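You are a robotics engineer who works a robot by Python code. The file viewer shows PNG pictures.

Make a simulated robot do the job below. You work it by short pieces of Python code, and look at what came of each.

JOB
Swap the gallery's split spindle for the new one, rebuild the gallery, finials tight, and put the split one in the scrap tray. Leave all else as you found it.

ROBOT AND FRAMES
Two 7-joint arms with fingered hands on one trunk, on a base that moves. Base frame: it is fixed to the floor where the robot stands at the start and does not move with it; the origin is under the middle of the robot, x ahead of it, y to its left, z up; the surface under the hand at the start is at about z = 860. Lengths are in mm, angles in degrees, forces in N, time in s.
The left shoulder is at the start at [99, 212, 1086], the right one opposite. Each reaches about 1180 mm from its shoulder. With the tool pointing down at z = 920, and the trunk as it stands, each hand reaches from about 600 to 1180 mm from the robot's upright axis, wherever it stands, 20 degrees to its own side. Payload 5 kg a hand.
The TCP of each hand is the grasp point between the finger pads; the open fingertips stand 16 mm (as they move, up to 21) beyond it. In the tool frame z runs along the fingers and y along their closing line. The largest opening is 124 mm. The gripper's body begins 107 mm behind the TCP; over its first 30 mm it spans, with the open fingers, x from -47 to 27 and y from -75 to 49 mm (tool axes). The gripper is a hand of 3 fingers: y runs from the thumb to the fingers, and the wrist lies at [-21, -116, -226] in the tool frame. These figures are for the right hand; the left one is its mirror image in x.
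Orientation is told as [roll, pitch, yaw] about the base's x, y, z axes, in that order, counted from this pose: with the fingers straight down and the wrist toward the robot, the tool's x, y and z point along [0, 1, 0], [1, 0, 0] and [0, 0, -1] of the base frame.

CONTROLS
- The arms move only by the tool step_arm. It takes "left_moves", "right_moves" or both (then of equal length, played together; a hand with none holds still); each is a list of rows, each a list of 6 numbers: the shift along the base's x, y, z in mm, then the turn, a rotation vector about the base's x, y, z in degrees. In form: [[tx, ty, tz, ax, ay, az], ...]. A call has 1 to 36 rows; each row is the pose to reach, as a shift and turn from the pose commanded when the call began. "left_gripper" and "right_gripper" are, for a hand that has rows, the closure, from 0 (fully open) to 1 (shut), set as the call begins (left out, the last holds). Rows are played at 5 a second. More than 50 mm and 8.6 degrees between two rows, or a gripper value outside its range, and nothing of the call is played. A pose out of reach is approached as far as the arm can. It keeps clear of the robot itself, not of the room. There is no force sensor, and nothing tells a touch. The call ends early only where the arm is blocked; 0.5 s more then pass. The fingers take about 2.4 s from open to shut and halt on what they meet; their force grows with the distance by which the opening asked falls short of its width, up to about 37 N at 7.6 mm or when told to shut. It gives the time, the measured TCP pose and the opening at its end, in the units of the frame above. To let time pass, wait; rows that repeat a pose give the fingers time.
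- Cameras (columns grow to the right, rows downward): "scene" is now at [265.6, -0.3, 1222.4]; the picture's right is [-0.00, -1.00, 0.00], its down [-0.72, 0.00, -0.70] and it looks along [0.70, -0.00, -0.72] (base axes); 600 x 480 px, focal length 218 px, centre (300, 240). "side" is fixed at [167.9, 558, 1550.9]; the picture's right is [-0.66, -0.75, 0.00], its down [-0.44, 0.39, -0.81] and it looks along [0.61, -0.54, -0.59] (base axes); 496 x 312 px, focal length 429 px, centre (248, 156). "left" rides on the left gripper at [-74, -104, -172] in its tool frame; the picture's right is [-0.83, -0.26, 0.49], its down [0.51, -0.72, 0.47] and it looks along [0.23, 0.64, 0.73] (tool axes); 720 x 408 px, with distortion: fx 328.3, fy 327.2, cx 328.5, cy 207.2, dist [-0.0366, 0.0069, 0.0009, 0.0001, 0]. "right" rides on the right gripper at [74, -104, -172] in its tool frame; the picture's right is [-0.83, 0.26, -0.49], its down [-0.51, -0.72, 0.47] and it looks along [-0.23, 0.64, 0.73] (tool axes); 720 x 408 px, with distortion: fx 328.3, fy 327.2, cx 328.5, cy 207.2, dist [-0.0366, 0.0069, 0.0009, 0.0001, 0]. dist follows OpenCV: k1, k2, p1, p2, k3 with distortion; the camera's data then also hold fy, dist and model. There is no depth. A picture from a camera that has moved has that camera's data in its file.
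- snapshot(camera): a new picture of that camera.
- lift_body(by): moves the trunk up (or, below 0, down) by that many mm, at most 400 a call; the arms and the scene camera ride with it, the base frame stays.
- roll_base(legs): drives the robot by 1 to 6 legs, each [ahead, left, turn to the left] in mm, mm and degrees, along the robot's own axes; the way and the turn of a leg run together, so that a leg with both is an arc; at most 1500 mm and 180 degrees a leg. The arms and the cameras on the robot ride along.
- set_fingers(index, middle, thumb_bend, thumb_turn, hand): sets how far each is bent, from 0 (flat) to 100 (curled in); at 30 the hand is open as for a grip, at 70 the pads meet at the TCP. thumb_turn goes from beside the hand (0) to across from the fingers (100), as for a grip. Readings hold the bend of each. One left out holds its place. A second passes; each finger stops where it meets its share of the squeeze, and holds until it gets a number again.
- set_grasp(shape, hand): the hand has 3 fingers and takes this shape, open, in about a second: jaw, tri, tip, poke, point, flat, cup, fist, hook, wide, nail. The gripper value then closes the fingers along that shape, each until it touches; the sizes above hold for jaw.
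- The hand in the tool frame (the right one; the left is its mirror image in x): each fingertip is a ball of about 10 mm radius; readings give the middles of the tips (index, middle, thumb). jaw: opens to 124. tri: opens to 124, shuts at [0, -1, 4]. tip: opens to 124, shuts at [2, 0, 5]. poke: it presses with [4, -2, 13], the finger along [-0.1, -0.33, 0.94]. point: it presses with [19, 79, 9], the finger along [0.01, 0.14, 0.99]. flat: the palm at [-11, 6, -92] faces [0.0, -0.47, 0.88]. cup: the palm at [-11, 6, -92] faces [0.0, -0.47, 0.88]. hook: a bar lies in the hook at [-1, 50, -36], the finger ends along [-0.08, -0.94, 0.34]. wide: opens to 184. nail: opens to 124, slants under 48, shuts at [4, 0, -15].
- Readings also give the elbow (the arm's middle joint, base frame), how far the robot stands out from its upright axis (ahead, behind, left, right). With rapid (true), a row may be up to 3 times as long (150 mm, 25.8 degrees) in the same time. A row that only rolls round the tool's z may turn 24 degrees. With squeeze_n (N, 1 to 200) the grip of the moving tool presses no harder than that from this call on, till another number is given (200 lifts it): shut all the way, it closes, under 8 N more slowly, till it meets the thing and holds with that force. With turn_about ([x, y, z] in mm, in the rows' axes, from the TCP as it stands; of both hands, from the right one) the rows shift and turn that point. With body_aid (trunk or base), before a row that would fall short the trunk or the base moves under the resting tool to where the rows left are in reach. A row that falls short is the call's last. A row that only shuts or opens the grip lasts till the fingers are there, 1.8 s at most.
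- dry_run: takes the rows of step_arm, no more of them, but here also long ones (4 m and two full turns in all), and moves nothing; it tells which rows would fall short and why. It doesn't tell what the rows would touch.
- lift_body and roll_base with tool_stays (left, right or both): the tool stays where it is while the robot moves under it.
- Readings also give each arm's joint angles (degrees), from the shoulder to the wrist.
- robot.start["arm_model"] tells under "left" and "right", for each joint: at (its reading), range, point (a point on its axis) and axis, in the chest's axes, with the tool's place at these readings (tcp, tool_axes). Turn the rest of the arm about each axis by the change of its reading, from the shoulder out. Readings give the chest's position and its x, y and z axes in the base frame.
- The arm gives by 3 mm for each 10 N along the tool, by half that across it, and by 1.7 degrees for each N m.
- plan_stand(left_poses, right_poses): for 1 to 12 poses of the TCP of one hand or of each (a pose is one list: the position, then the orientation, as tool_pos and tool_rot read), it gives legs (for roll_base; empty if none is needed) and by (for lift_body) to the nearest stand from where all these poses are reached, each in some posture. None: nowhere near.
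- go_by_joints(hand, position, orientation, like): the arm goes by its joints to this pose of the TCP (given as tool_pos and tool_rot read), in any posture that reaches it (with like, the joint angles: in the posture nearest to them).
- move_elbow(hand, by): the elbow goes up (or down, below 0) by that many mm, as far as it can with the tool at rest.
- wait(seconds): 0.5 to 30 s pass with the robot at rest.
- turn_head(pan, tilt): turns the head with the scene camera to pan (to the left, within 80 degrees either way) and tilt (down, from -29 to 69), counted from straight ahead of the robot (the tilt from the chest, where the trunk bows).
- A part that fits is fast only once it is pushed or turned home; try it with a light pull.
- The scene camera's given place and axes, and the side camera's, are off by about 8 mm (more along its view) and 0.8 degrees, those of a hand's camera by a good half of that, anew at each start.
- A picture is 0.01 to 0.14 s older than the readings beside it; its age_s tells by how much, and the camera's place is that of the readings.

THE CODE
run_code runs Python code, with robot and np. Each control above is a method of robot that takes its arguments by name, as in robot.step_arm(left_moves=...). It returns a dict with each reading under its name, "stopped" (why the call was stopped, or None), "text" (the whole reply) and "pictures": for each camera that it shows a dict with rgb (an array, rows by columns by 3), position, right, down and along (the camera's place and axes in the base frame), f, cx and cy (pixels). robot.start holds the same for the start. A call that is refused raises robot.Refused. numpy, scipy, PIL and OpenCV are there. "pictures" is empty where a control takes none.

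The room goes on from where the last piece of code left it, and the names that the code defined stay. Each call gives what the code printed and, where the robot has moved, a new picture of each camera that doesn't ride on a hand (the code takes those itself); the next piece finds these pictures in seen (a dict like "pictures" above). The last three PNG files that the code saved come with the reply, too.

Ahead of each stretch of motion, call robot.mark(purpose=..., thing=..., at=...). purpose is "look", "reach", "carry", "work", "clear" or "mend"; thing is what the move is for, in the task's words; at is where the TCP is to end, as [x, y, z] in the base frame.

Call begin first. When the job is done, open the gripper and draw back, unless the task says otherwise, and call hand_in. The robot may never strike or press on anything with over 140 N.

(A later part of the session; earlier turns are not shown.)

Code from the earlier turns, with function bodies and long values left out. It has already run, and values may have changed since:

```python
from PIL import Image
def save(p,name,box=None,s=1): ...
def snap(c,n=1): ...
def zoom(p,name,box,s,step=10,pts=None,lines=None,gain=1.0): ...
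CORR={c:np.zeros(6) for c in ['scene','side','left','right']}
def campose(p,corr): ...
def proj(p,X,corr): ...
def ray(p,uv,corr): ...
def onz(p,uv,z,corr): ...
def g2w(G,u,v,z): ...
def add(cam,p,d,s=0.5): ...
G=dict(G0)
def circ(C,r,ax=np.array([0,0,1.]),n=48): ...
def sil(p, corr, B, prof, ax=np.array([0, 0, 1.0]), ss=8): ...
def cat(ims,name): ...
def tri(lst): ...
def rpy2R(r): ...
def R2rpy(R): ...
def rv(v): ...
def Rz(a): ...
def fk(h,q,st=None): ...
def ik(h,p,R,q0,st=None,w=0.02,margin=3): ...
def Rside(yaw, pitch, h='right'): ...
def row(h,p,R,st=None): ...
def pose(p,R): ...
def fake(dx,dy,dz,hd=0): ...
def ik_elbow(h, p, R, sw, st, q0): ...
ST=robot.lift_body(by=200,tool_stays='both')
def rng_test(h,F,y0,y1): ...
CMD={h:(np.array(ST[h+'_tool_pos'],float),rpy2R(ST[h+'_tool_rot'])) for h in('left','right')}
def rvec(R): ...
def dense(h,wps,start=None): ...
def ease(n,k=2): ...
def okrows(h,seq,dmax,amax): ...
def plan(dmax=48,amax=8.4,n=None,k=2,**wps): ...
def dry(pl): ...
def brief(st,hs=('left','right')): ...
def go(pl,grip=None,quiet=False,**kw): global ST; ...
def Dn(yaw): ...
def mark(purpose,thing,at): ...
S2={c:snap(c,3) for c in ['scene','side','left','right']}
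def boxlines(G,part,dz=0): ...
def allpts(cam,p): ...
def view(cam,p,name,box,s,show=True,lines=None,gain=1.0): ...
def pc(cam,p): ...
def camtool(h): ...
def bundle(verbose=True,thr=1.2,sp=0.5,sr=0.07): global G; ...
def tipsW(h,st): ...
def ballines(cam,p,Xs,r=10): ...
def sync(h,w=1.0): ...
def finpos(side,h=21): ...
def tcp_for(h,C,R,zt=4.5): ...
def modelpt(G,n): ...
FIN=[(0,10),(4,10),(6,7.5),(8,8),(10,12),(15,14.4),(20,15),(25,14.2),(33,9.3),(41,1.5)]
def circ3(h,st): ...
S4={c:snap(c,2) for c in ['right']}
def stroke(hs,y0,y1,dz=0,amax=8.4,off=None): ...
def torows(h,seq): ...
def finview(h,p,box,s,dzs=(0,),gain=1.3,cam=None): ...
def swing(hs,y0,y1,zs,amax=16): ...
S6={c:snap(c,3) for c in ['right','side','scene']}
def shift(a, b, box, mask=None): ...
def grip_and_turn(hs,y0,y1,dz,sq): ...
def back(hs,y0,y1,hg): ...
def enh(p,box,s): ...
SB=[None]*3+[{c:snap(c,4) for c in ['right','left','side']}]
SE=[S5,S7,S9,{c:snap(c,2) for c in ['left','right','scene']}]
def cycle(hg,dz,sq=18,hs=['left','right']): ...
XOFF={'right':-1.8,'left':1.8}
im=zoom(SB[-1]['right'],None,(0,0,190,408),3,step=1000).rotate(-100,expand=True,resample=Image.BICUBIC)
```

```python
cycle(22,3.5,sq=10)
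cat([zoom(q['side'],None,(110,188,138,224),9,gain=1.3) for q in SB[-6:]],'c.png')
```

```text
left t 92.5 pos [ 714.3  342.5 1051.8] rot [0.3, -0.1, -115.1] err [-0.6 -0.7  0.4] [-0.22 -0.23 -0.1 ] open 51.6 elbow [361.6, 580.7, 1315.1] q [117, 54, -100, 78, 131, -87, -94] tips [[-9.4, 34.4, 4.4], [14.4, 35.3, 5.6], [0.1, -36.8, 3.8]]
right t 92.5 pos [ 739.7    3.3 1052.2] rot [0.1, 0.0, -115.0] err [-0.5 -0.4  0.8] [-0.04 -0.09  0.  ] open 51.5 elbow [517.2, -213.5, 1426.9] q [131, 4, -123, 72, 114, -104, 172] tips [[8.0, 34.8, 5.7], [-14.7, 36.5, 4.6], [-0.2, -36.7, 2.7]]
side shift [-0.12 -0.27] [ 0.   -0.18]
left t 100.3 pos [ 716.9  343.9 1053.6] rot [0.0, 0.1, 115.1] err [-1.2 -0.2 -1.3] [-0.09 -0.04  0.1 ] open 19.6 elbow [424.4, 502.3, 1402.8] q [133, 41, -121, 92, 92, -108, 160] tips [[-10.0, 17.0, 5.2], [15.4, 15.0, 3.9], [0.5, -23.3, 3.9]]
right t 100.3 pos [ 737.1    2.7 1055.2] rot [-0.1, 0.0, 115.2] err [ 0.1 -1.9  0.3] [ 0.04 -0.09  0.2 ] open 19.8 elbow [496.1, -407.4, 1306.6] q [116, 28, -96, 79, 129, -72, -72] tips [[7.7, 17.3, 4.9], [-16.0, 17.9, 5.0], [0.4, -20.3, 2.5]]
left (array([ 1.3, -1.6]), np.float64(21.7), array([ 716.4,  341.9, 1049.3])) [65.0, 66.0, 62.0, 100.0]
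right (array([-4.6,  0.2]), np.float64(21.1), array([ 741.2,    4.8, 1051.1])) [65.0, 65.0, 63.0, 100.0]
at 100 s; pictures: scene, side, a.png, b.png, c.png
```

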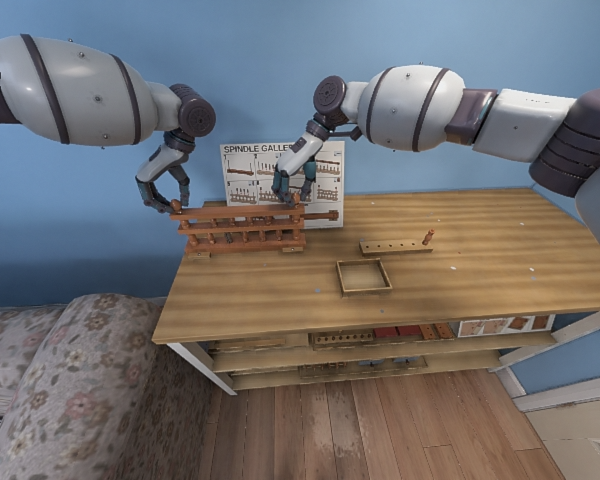

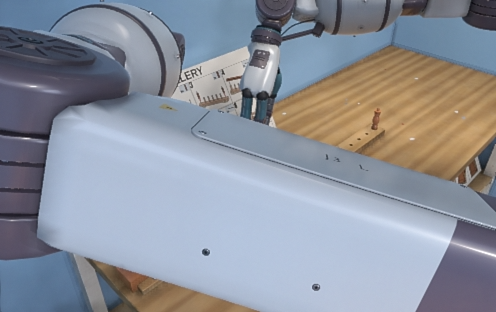

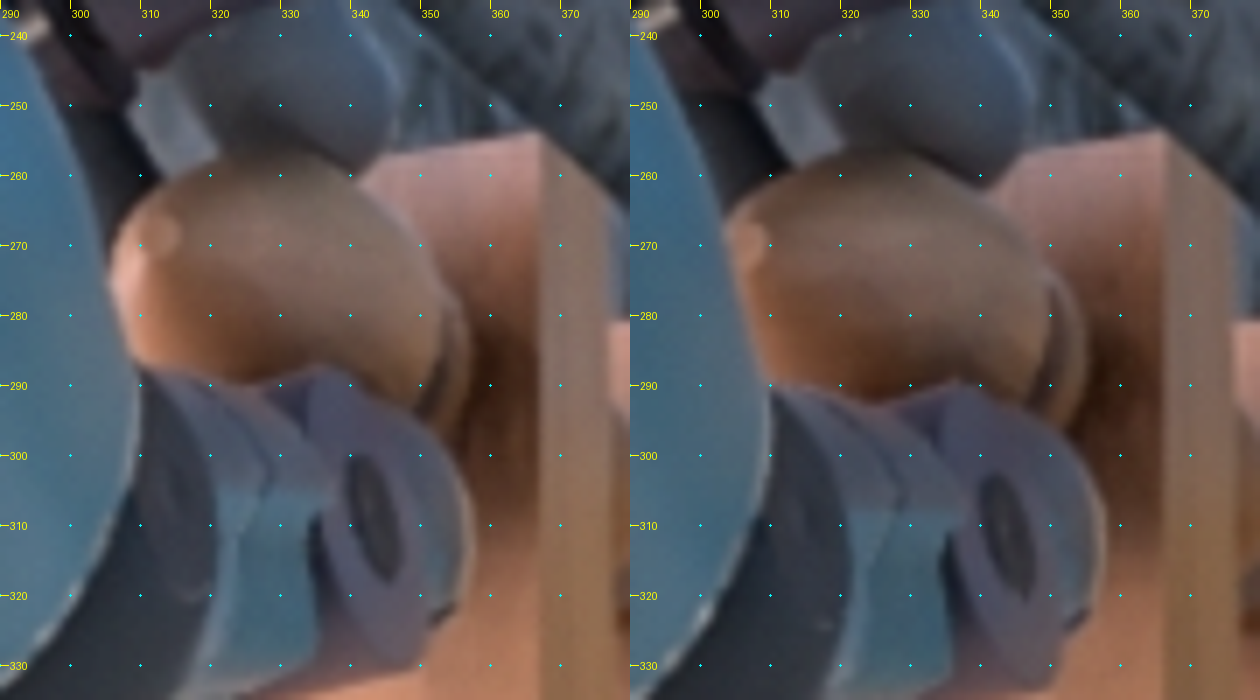

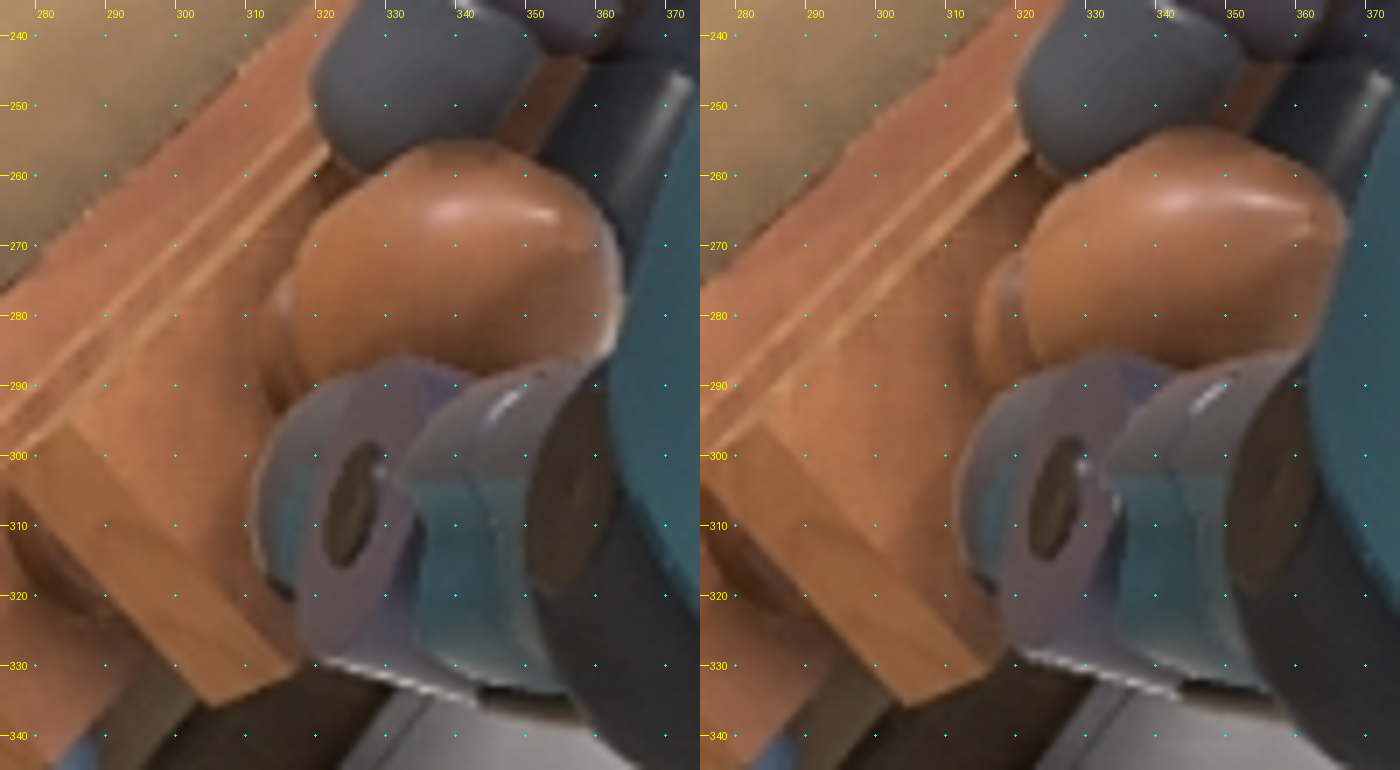

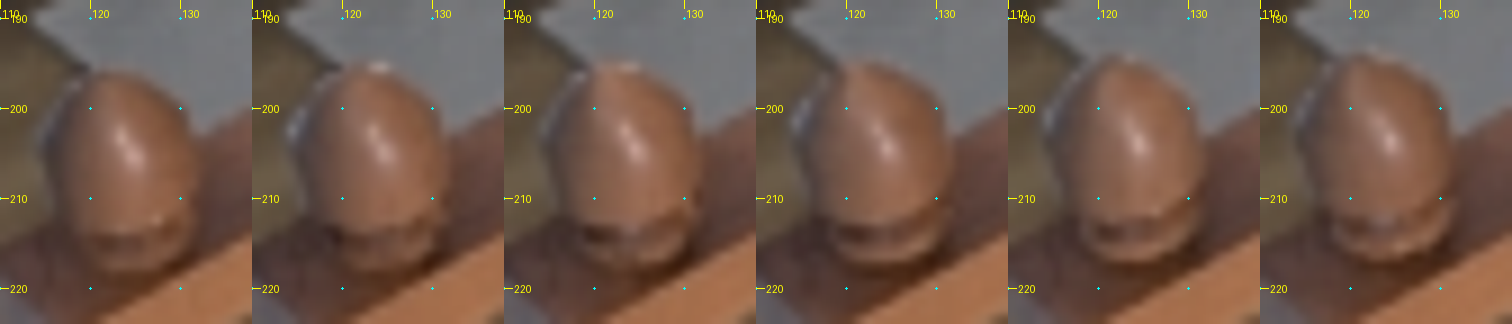

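```python
pl={h:[(CMD[h][0]+[0,0,d],CMD[h][1]) for d in(3,7,12,18,25)] for h in('left','right')}
mark('carry','finials',pl['left'][-1][0])
go(pl)
T1={c:snap(c,2) for c in ['left','right','scene']}; T1['st']=ST
cat([zoom(q['left'],None,(290,235,400,345),6,gain=1.4) for q in (SE[-1],T1)],'a.png')
cat([zoom(q['right'],None,(255,235,375,355),6,gain=1.2) for q in (SE[-1],T1)],'b.png')
cat([zoom(T1['scene'],None,(150,175,200,230),12),zoom(T1['scene'],None,(270,170,320,225),12)],'c.png')
```

```text
left t 101.8 pos [ 718.5  343.9 1081.1] rot [0.0, 0.1, 115.0] err [ 0.4 -0.2  1.2] [-0.09 -0.04 -0.  ] open 18.5 elbow [418.9, 505.7, 1411.1] q [134, 42, -120, 92, 93, -110, 159] tips [[-10.0, 17.0, 5.2], [15.0, 16.0, 5.8], [0.5, -23.8, 2.2]]
right t 101.8 pos [ 737.5    4.7 1080.9] rot [-0.1, 0.0, 115.2] err [0.5 0.1 1. ] [ 0.04 -0.09  0.2 ] open 19.2 elbow [496.8, -408.9, 1316.8] q [117, 28, -95, 79, 129, -74, -71] tips [[7.7, 17.3, 4.9], [-16.0, 18.6, 3.9], [0.4, -21.9, 2.9]]
at 102 s; pictures: scene, side, a.png, b.png, c.png
```

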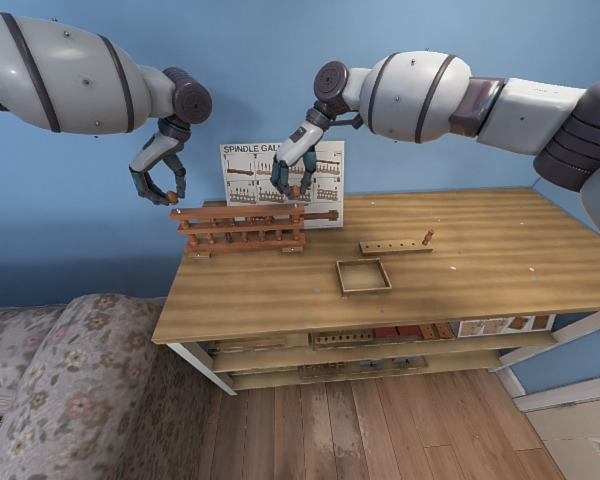

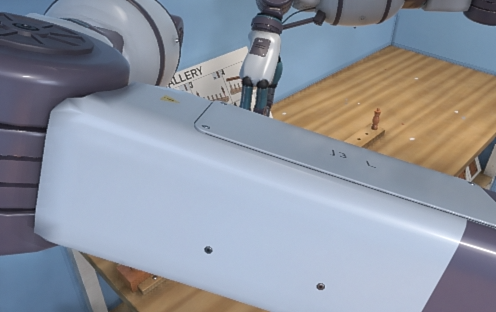

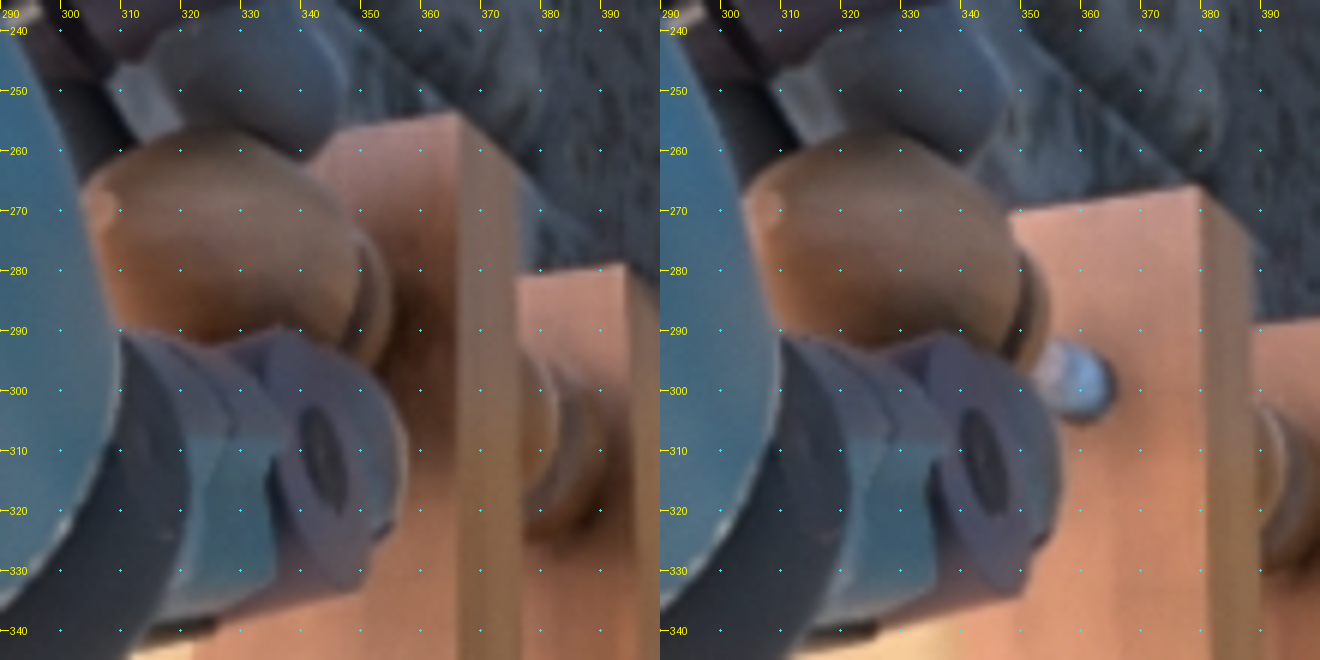

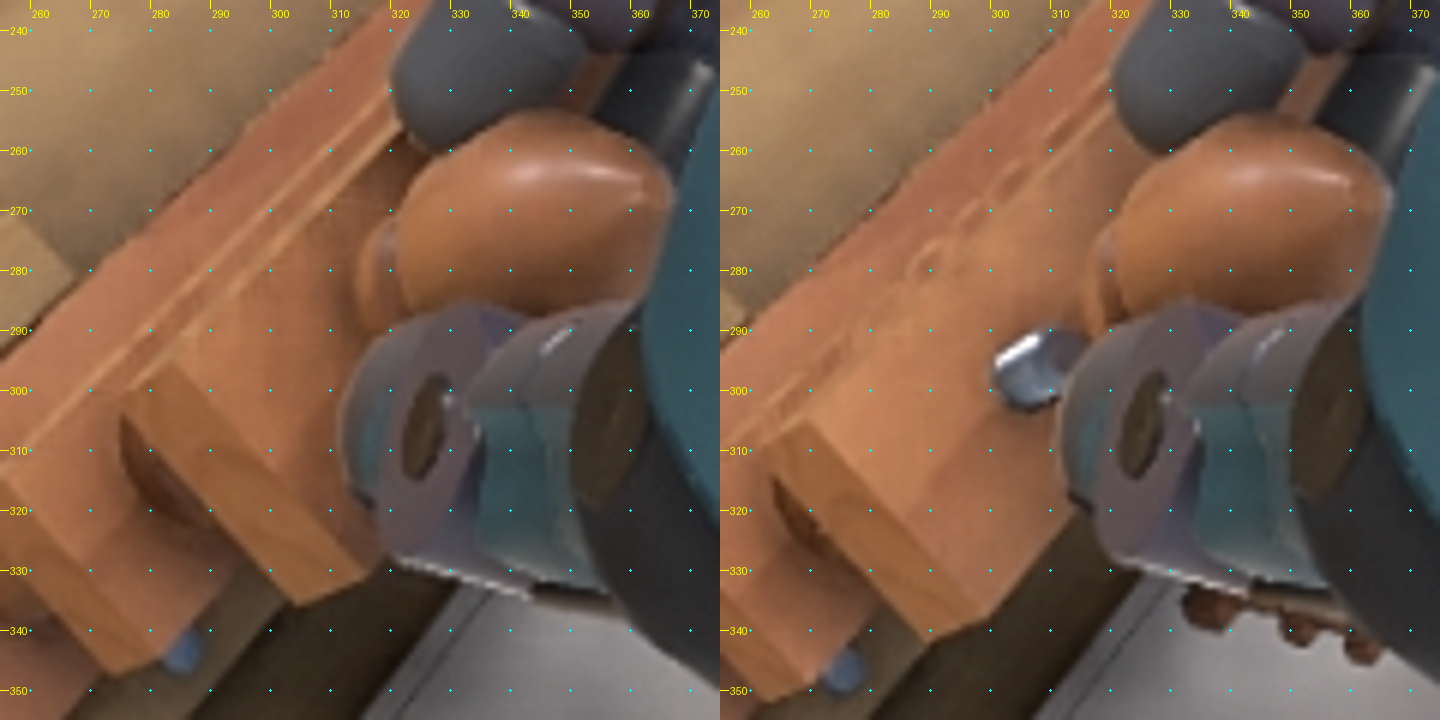

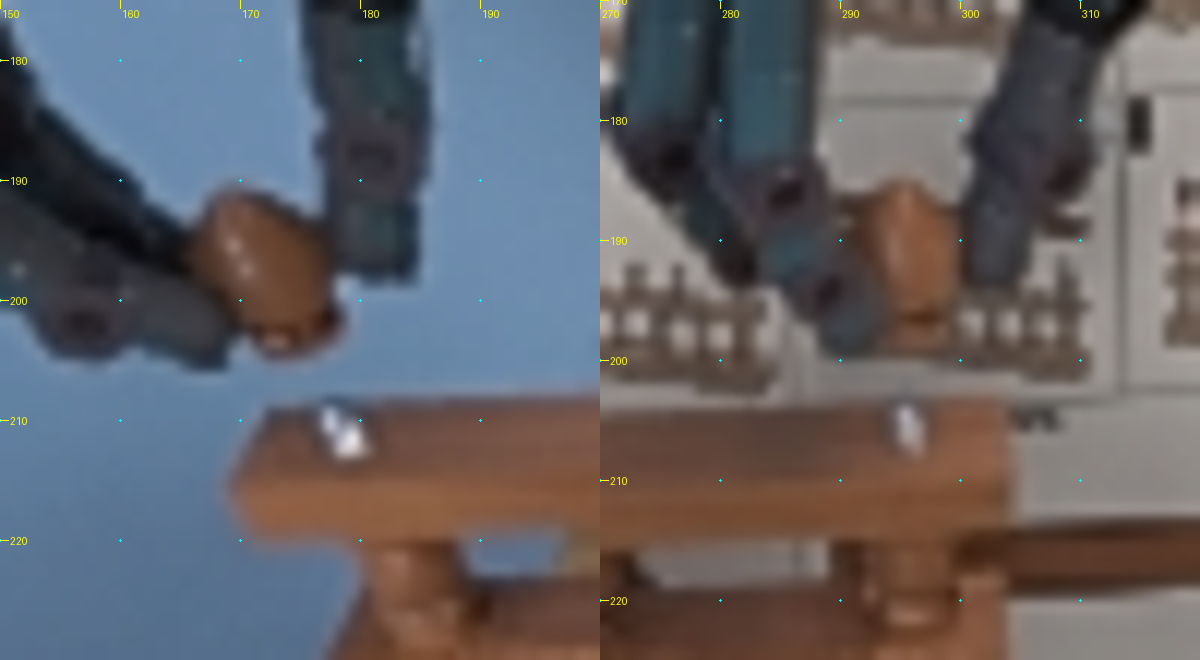

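```python
def intool(h,st,v): return np.array(st[h+'_tool_pos'])+rpy2R(st[h+'_tool_rot'])@np.array(v,float)
def finhand(h,p,st,c,tilt,box,s,gain=1.3):
    R=rpy2R(st[h+'_tool_rot']); ax=R@rv([tilt[0],tilt[1],0])@np.array([0,0,-1.]); B=intool(h,st,c)-20*ax
    return zoom(p,None,box,s,lines=[sil(p,CORR[h],B,FIN,ax),proj(p,circ(B+41*ax,2,ax),CORR[h])],gain=gain)
cat([finhand('left',T1['left'],T1['st'],[2.3,-1.2,4],[0,-5],(295,245,365,310),10),finhand('right',T1['right'],T1['st'],[-3.5,0.5,4],[0,5],(305,245,375,310),10)],'a.png')
PARK={'left':np.array([590,295,G['z0']]),'right':np.array([715,-118,G['z0']])}
PY={'left':40,'right':10}
def parkpose(h,dz): return PARK[h]+[0,0,24.5+dz]-Dn(PY[h])@np.array([XOFF[h]*1.4,-0.5,0]),Dn(PY[h])
W={'left':[([660,322,1085],Dn(95)),(parkpose('left',130)[0]+[6,2,0],Dn(62)),parkpose('left',12)],
   'right':[([728,-60,1085],Dn(75)),(parkpose('right',140)[0]+[1,4,0],Dn(32)),parkpose('right',12)]}
pl=plan(**W); print(len(pl['left']),dry(pl))
for a,b in zip(pl['left'],pl['right']): print(a[0].round(),R2rpy(a[1]).round()[2],b[0].round(),R2rpy(b[1]).round()[2])
```

```text
16 ['every row is in reach']
[ 712.  342. 1081.] 113.0 [ 736.    0. 1081.] 112.0
[ 701.  338. 1083.] 110.0 [ 735.   -9. 1082.] 107.0
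[ 685.  332. 1084.] 104.0 [ 734.  -22. 1084.] 100.0
[ 670.  326. 1085.] 99.0 [ 732.  -34. 1085.] 92.0
[ 657.  321. 1085.] 94.0 [ 730.  -46. 1085.] 85.0
[ 644.  315. 1081.] 88.0 [ 729.  -57. 1085.] 77.0
[ 631.  310. 1072.] 83.0 [ 727.  -67. 1084.] 70.0
[ 619.  305. 1060.] 77.0 [ 724.  -79. 1079.] 62.0
[ 609.  300. 1046.] 72.0 [ 722.  -90. 1070.] 55.0
[ 602.  297. 1029.] 67.0 [ 719.  -99. 1057.] 47.0
[ 598.  295. 1013.] 61.0 [ 717. -107. 1042.] 40.0
[595. 295. 991.] 56.0 [ 716. -111. 1025.] 32.0
[594. 294. 963.] 51.0 [ 716. -113.  996.] 25.0
[592. 294. 931.] 45.0 [ 715. -115.  950.] 17.0
[592. 293. 908.] 42.0 [ 715. -115.  915.] 12.0
[592. 293. 896.] 40.0 [ 715. -115.  896.] 10.0
at 102 s; pictures: scene, side, a.png
```

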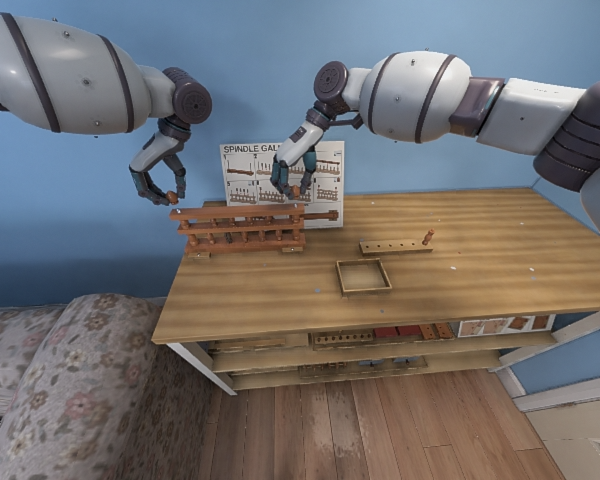

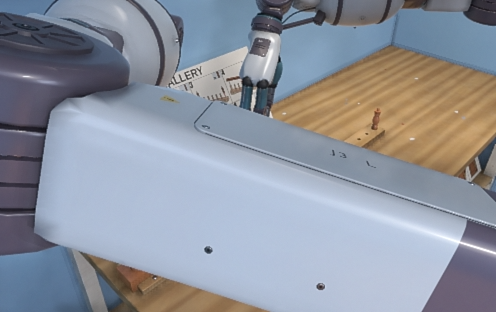

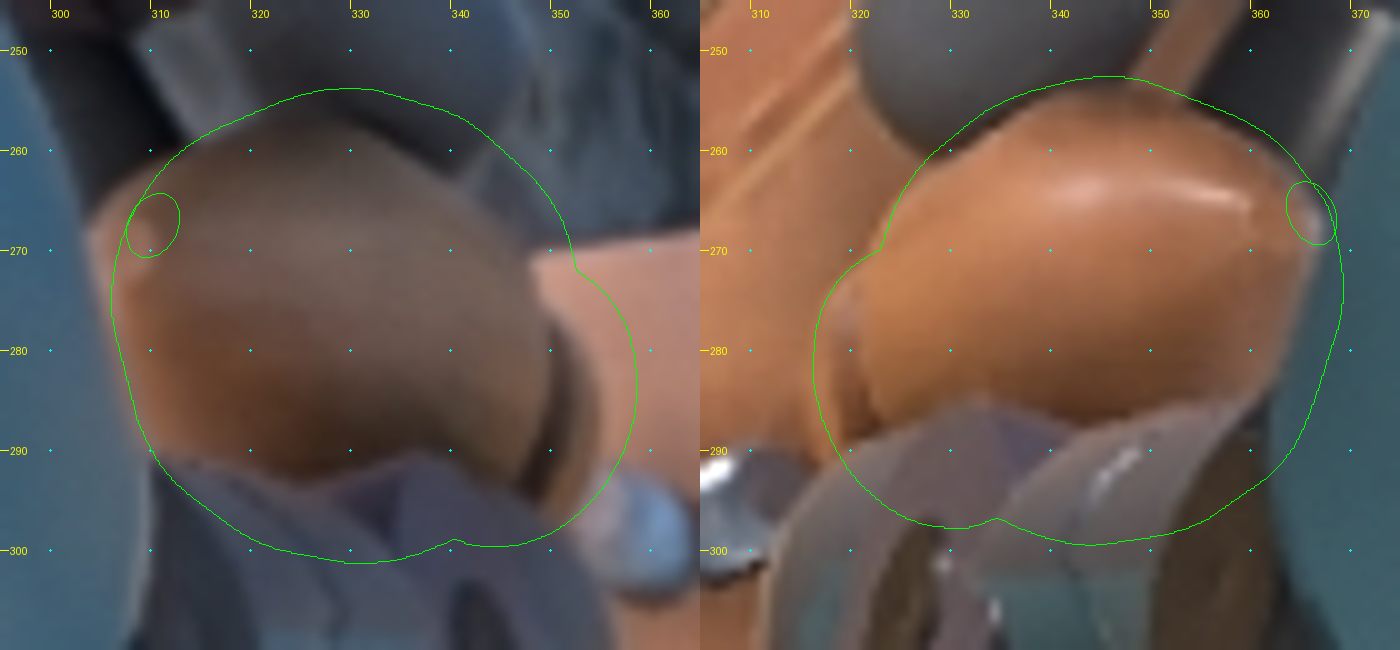

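```python
for h in pl: pl[h]+= [parkpose(h,5),parkpose(h,1.5),parkpose(h,-0.8)]
mark('carry','finials',pl['left'][-1][0])
go(pl)
T2={c:snap(c,2) for c in ['left','right','scene','side']}; T2['st']=ST
cat([zoom(q['left'],None,(290,235,400,345),6,gain=1.3) for q in (T1,T2)],'a.png')
cat([zoom(q['right'],None,(265,235,375,345),6,gain=1.2) for q in (T1,T2)],'b.png')
```

```text
left t 106.5 pos [591.8 293.  883.1] rot [0.0, -0.1, 40.2] err [-0.2 -0.4 -0.5] [ 0.06 -0.08  0.2 ] open 18.9 elbow [332.4, 607.7, 1294.9] q [118, 59, -123, 128, 40, -83, 122] tips [[-10.0, 17.0, 5.2], [16.5, 16.5, 4.5], [0.1, -23.7, 3.0]]
right t 106.5 pos [ 716.1 -115.6  883.9] rot [0.0, 0.1, 9.9] err [ 1.  -0.2  0.3] [-0.02  0.1  -0.1 ] open 19.3 elbow [431.2, -513.6, 1306.4] q [118, 43, -120, 112, 42, -51, 82] tips [[7.7, 17.3, 4.9], [-16.0, 18.6, 3.9], [0.3, -20.9, 2.7]]
at 107 s; pictures: scene, side, a.png, b.png
```

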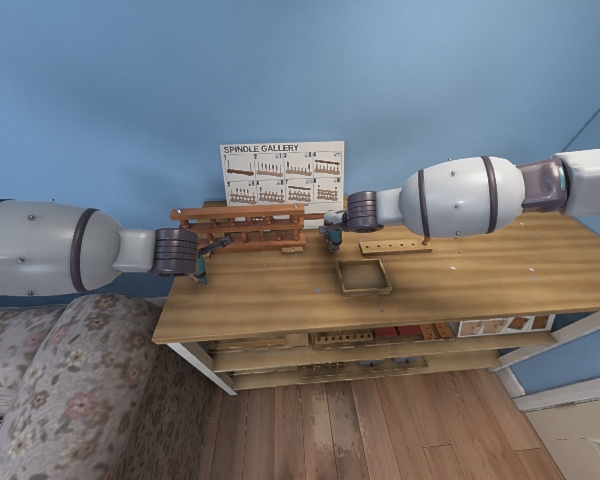

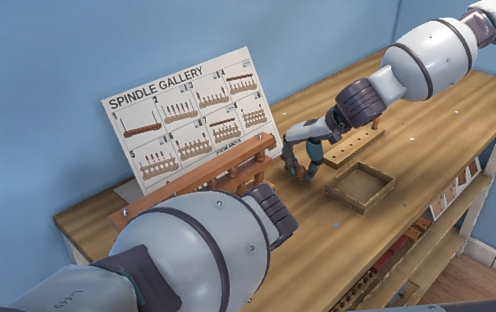

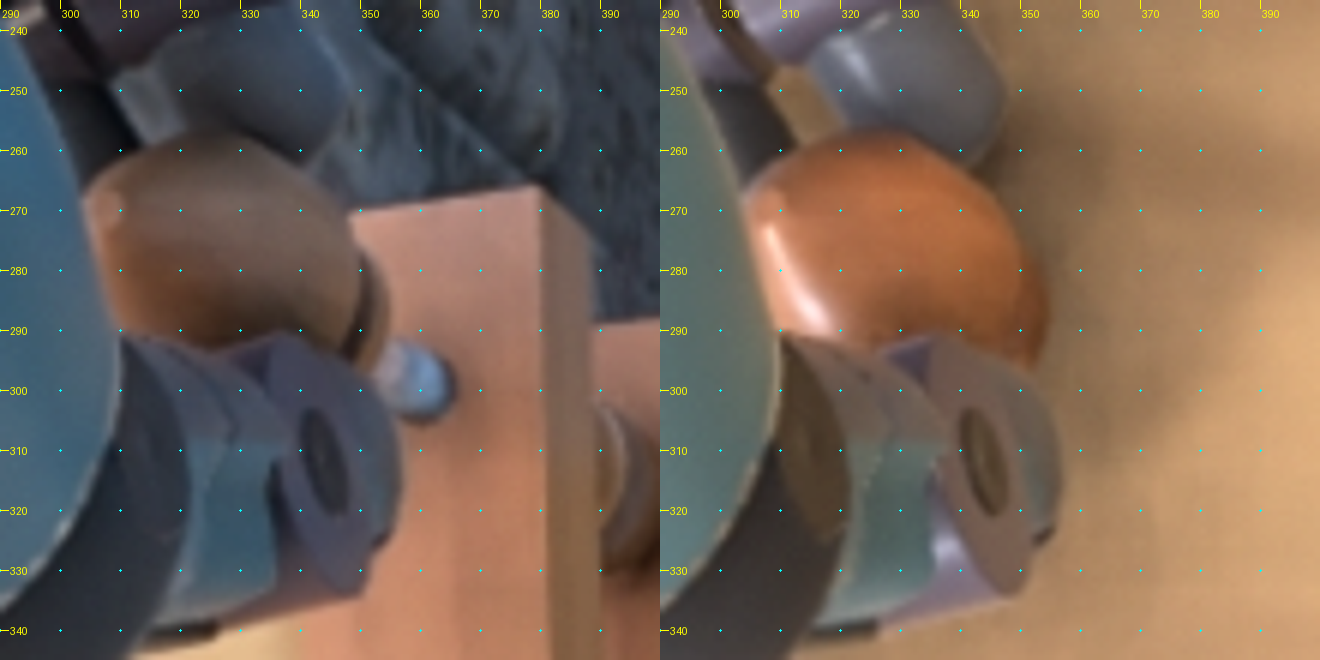

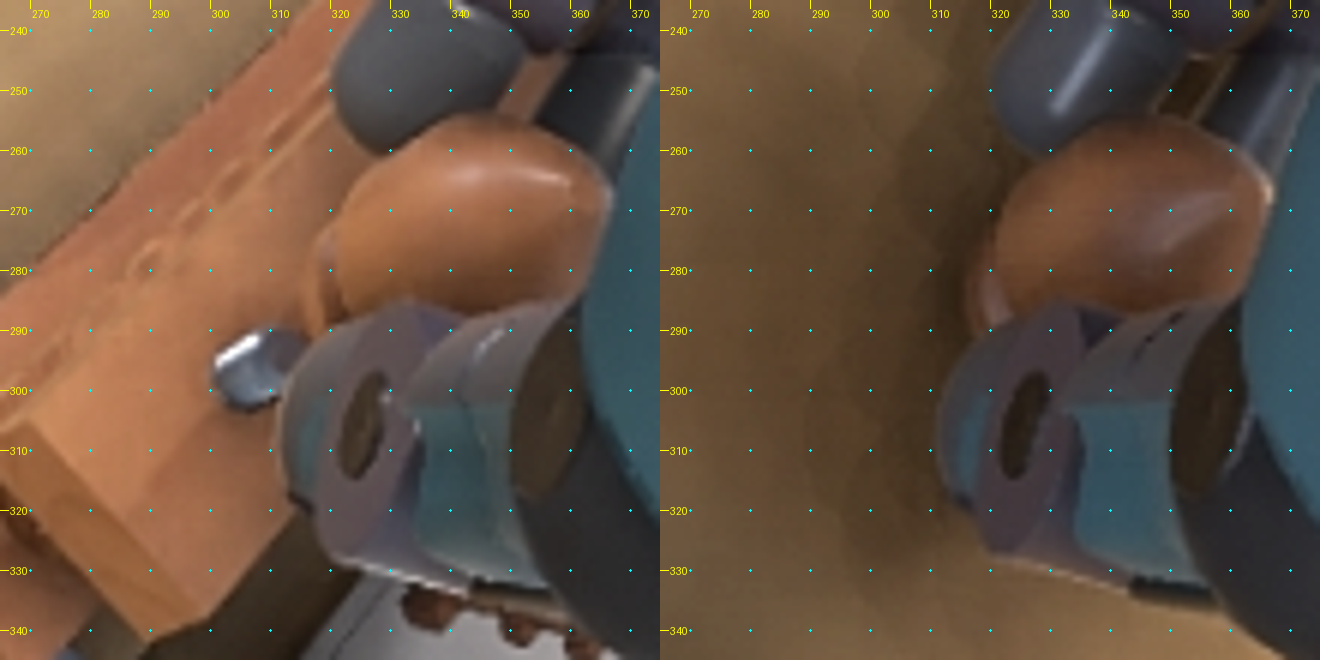

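```python
go({h:[parkpose(h,-2.3)] for h in PARK},quiet=True)
T3={c:snap(c,1) for c in ['left','right']}
print(shift(T2['left'],T3['left'],(312,255,356,290)),shift(T2['right'],T3['right'],(314,253,366,285)))
mark('clear','finials',CMD['left'][0])
go({h:[CMD[h]] for h in PARK},grip=dict(left=0.55,right=0.55))
T4={c:snap(c,3) for c in ['left','right','side']}; T4['st']=ST
cat([zoom(q['left'],None,(290,235,400,345),6,gain=1.3) for q in (T3,T4)],'a.png')
cat([zoom(q['right'],None,(265,235,375,345),6,gain=1.5) for q in (T3,T4)],'b.png')
```

```text
[-0.04 -0.22] [ 0.25 -0.37]
left t 108.7 pos [592.3 293.5 882.3] rot [0.0, -0.1, 40.2] err [0.3 0.1 0.2] [ 0.06 -0.08  0.2 ] open 55.5 elbow [333.1, 605.6, 1295.8] q [118, 59, -123, 128, 40, -83, 122] tips [[-7.8, 36.5, 5.3], [15.4, 37.9, 5.2], [0.5, -39.9, 4.6]]
right t 108.7 pos [ 715.3 -115.5  882.3] rot [0.0, 0.1, 9.9] err [ 0.2 -0.1  0.2] [-0.02  0.1  -0.1 ] open 54.6 elbow [427.9, -515.2, 1304.6] q [118, 43, -120, 112, 42, -51, 82] tips [[8.7, 37.2, 5.6], [-15.6, 37.0, 4.5], [0.3, -39.2, 2.6]]
at 109 s; pictures: scene, side, a.png, b.png
```

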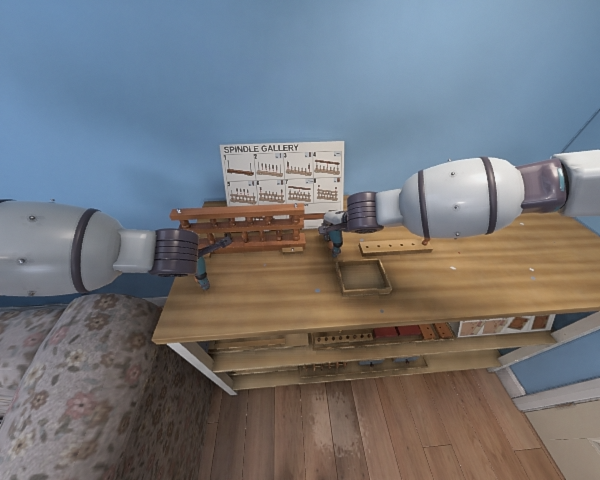

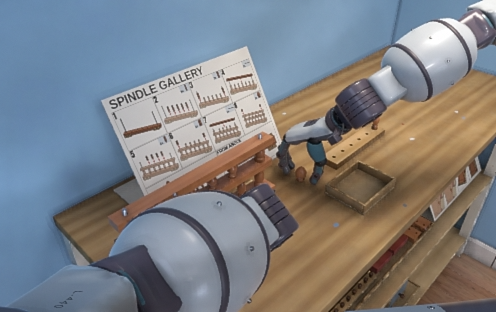

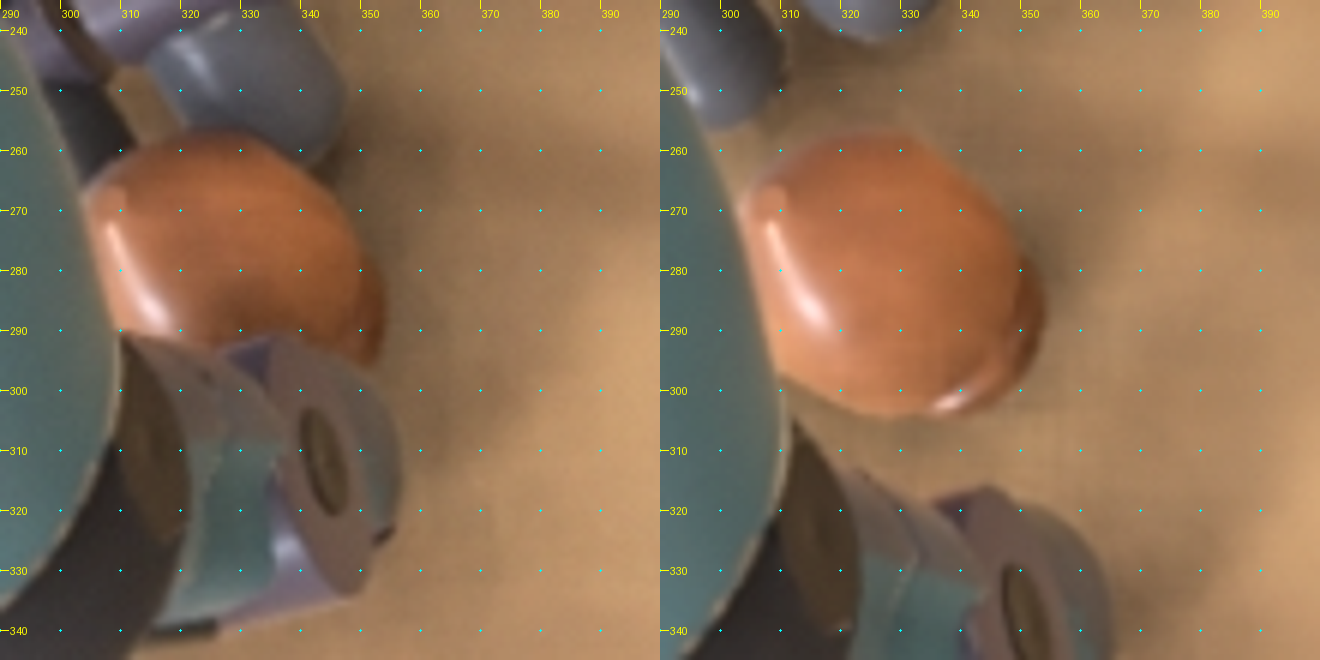

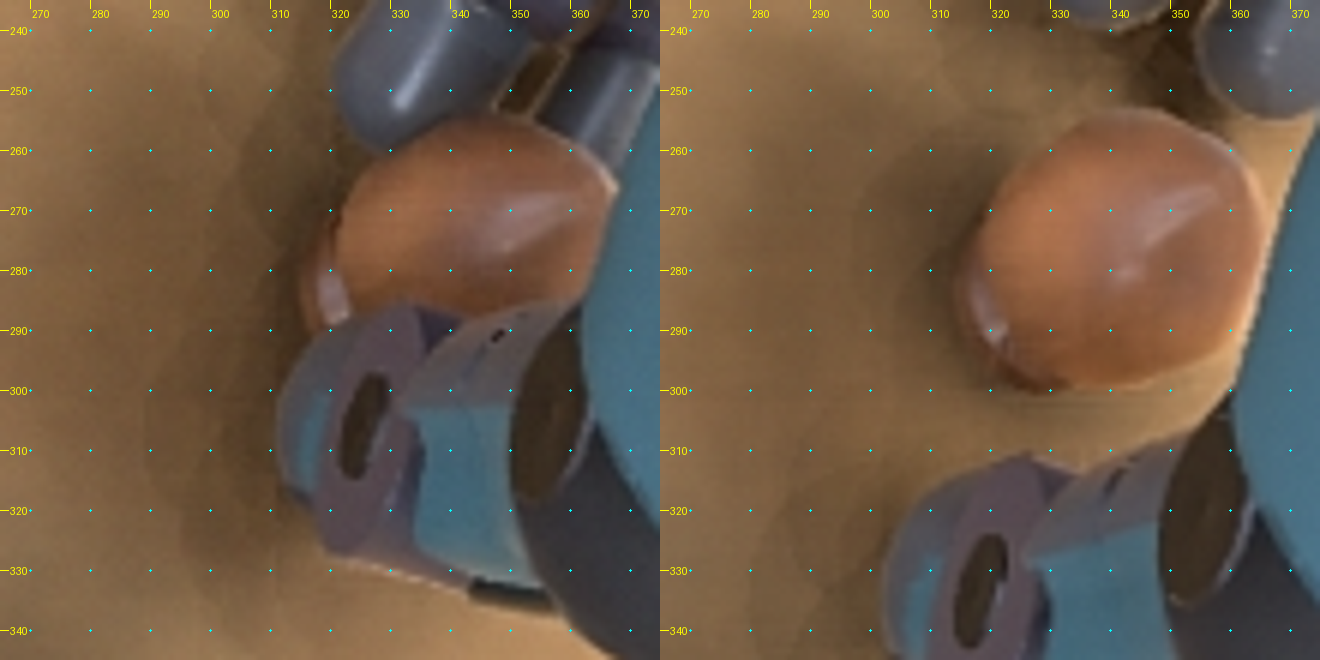

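```python
PARKED={h:CMD[h] for h in PARK}
def toolgrid(cam,p,h,st,x,ys,zs):
    L=[proj(p,[intool(h,st,[x,y,z]) for z in zs],CORR[cam]) for y in ys]+[proj(p,[intool(h,st,[x,y,z]) for y in ys],CORR[cam]) for z in zs]
    return L
ys=range(-80,81,20); zs=range(-120,21,20)
cat([zoom(T4['side'],None,(270,110,345,195),9,gain=1.3,lines=toolgrid('side',T4['side'],'right',T4['st'],5,ys,zs)),zoom(T4['side'],None,(270,110,345,195),9,gain=1.3)],'a.png')
zoom(S4['right'],'b.png',(290,90,520,380),4,gain=1.9,lines=toolgrid('right',S4['right'],'right',S4['st'],20,range(0,81,20),range(-100,21,20)))
cat([zoom(S6['side'],None,(205,60,300,150),8,gain=1.3,lines=toolgrid('side',S6['side'],'right',S6['st'],0,ys,zs)),zoom(S6['side'],None,(205,60,300,150),8,gain=1.3)],'c.png')
```

```text
at 109 s; pictures: a.png, b.png, c.png
```

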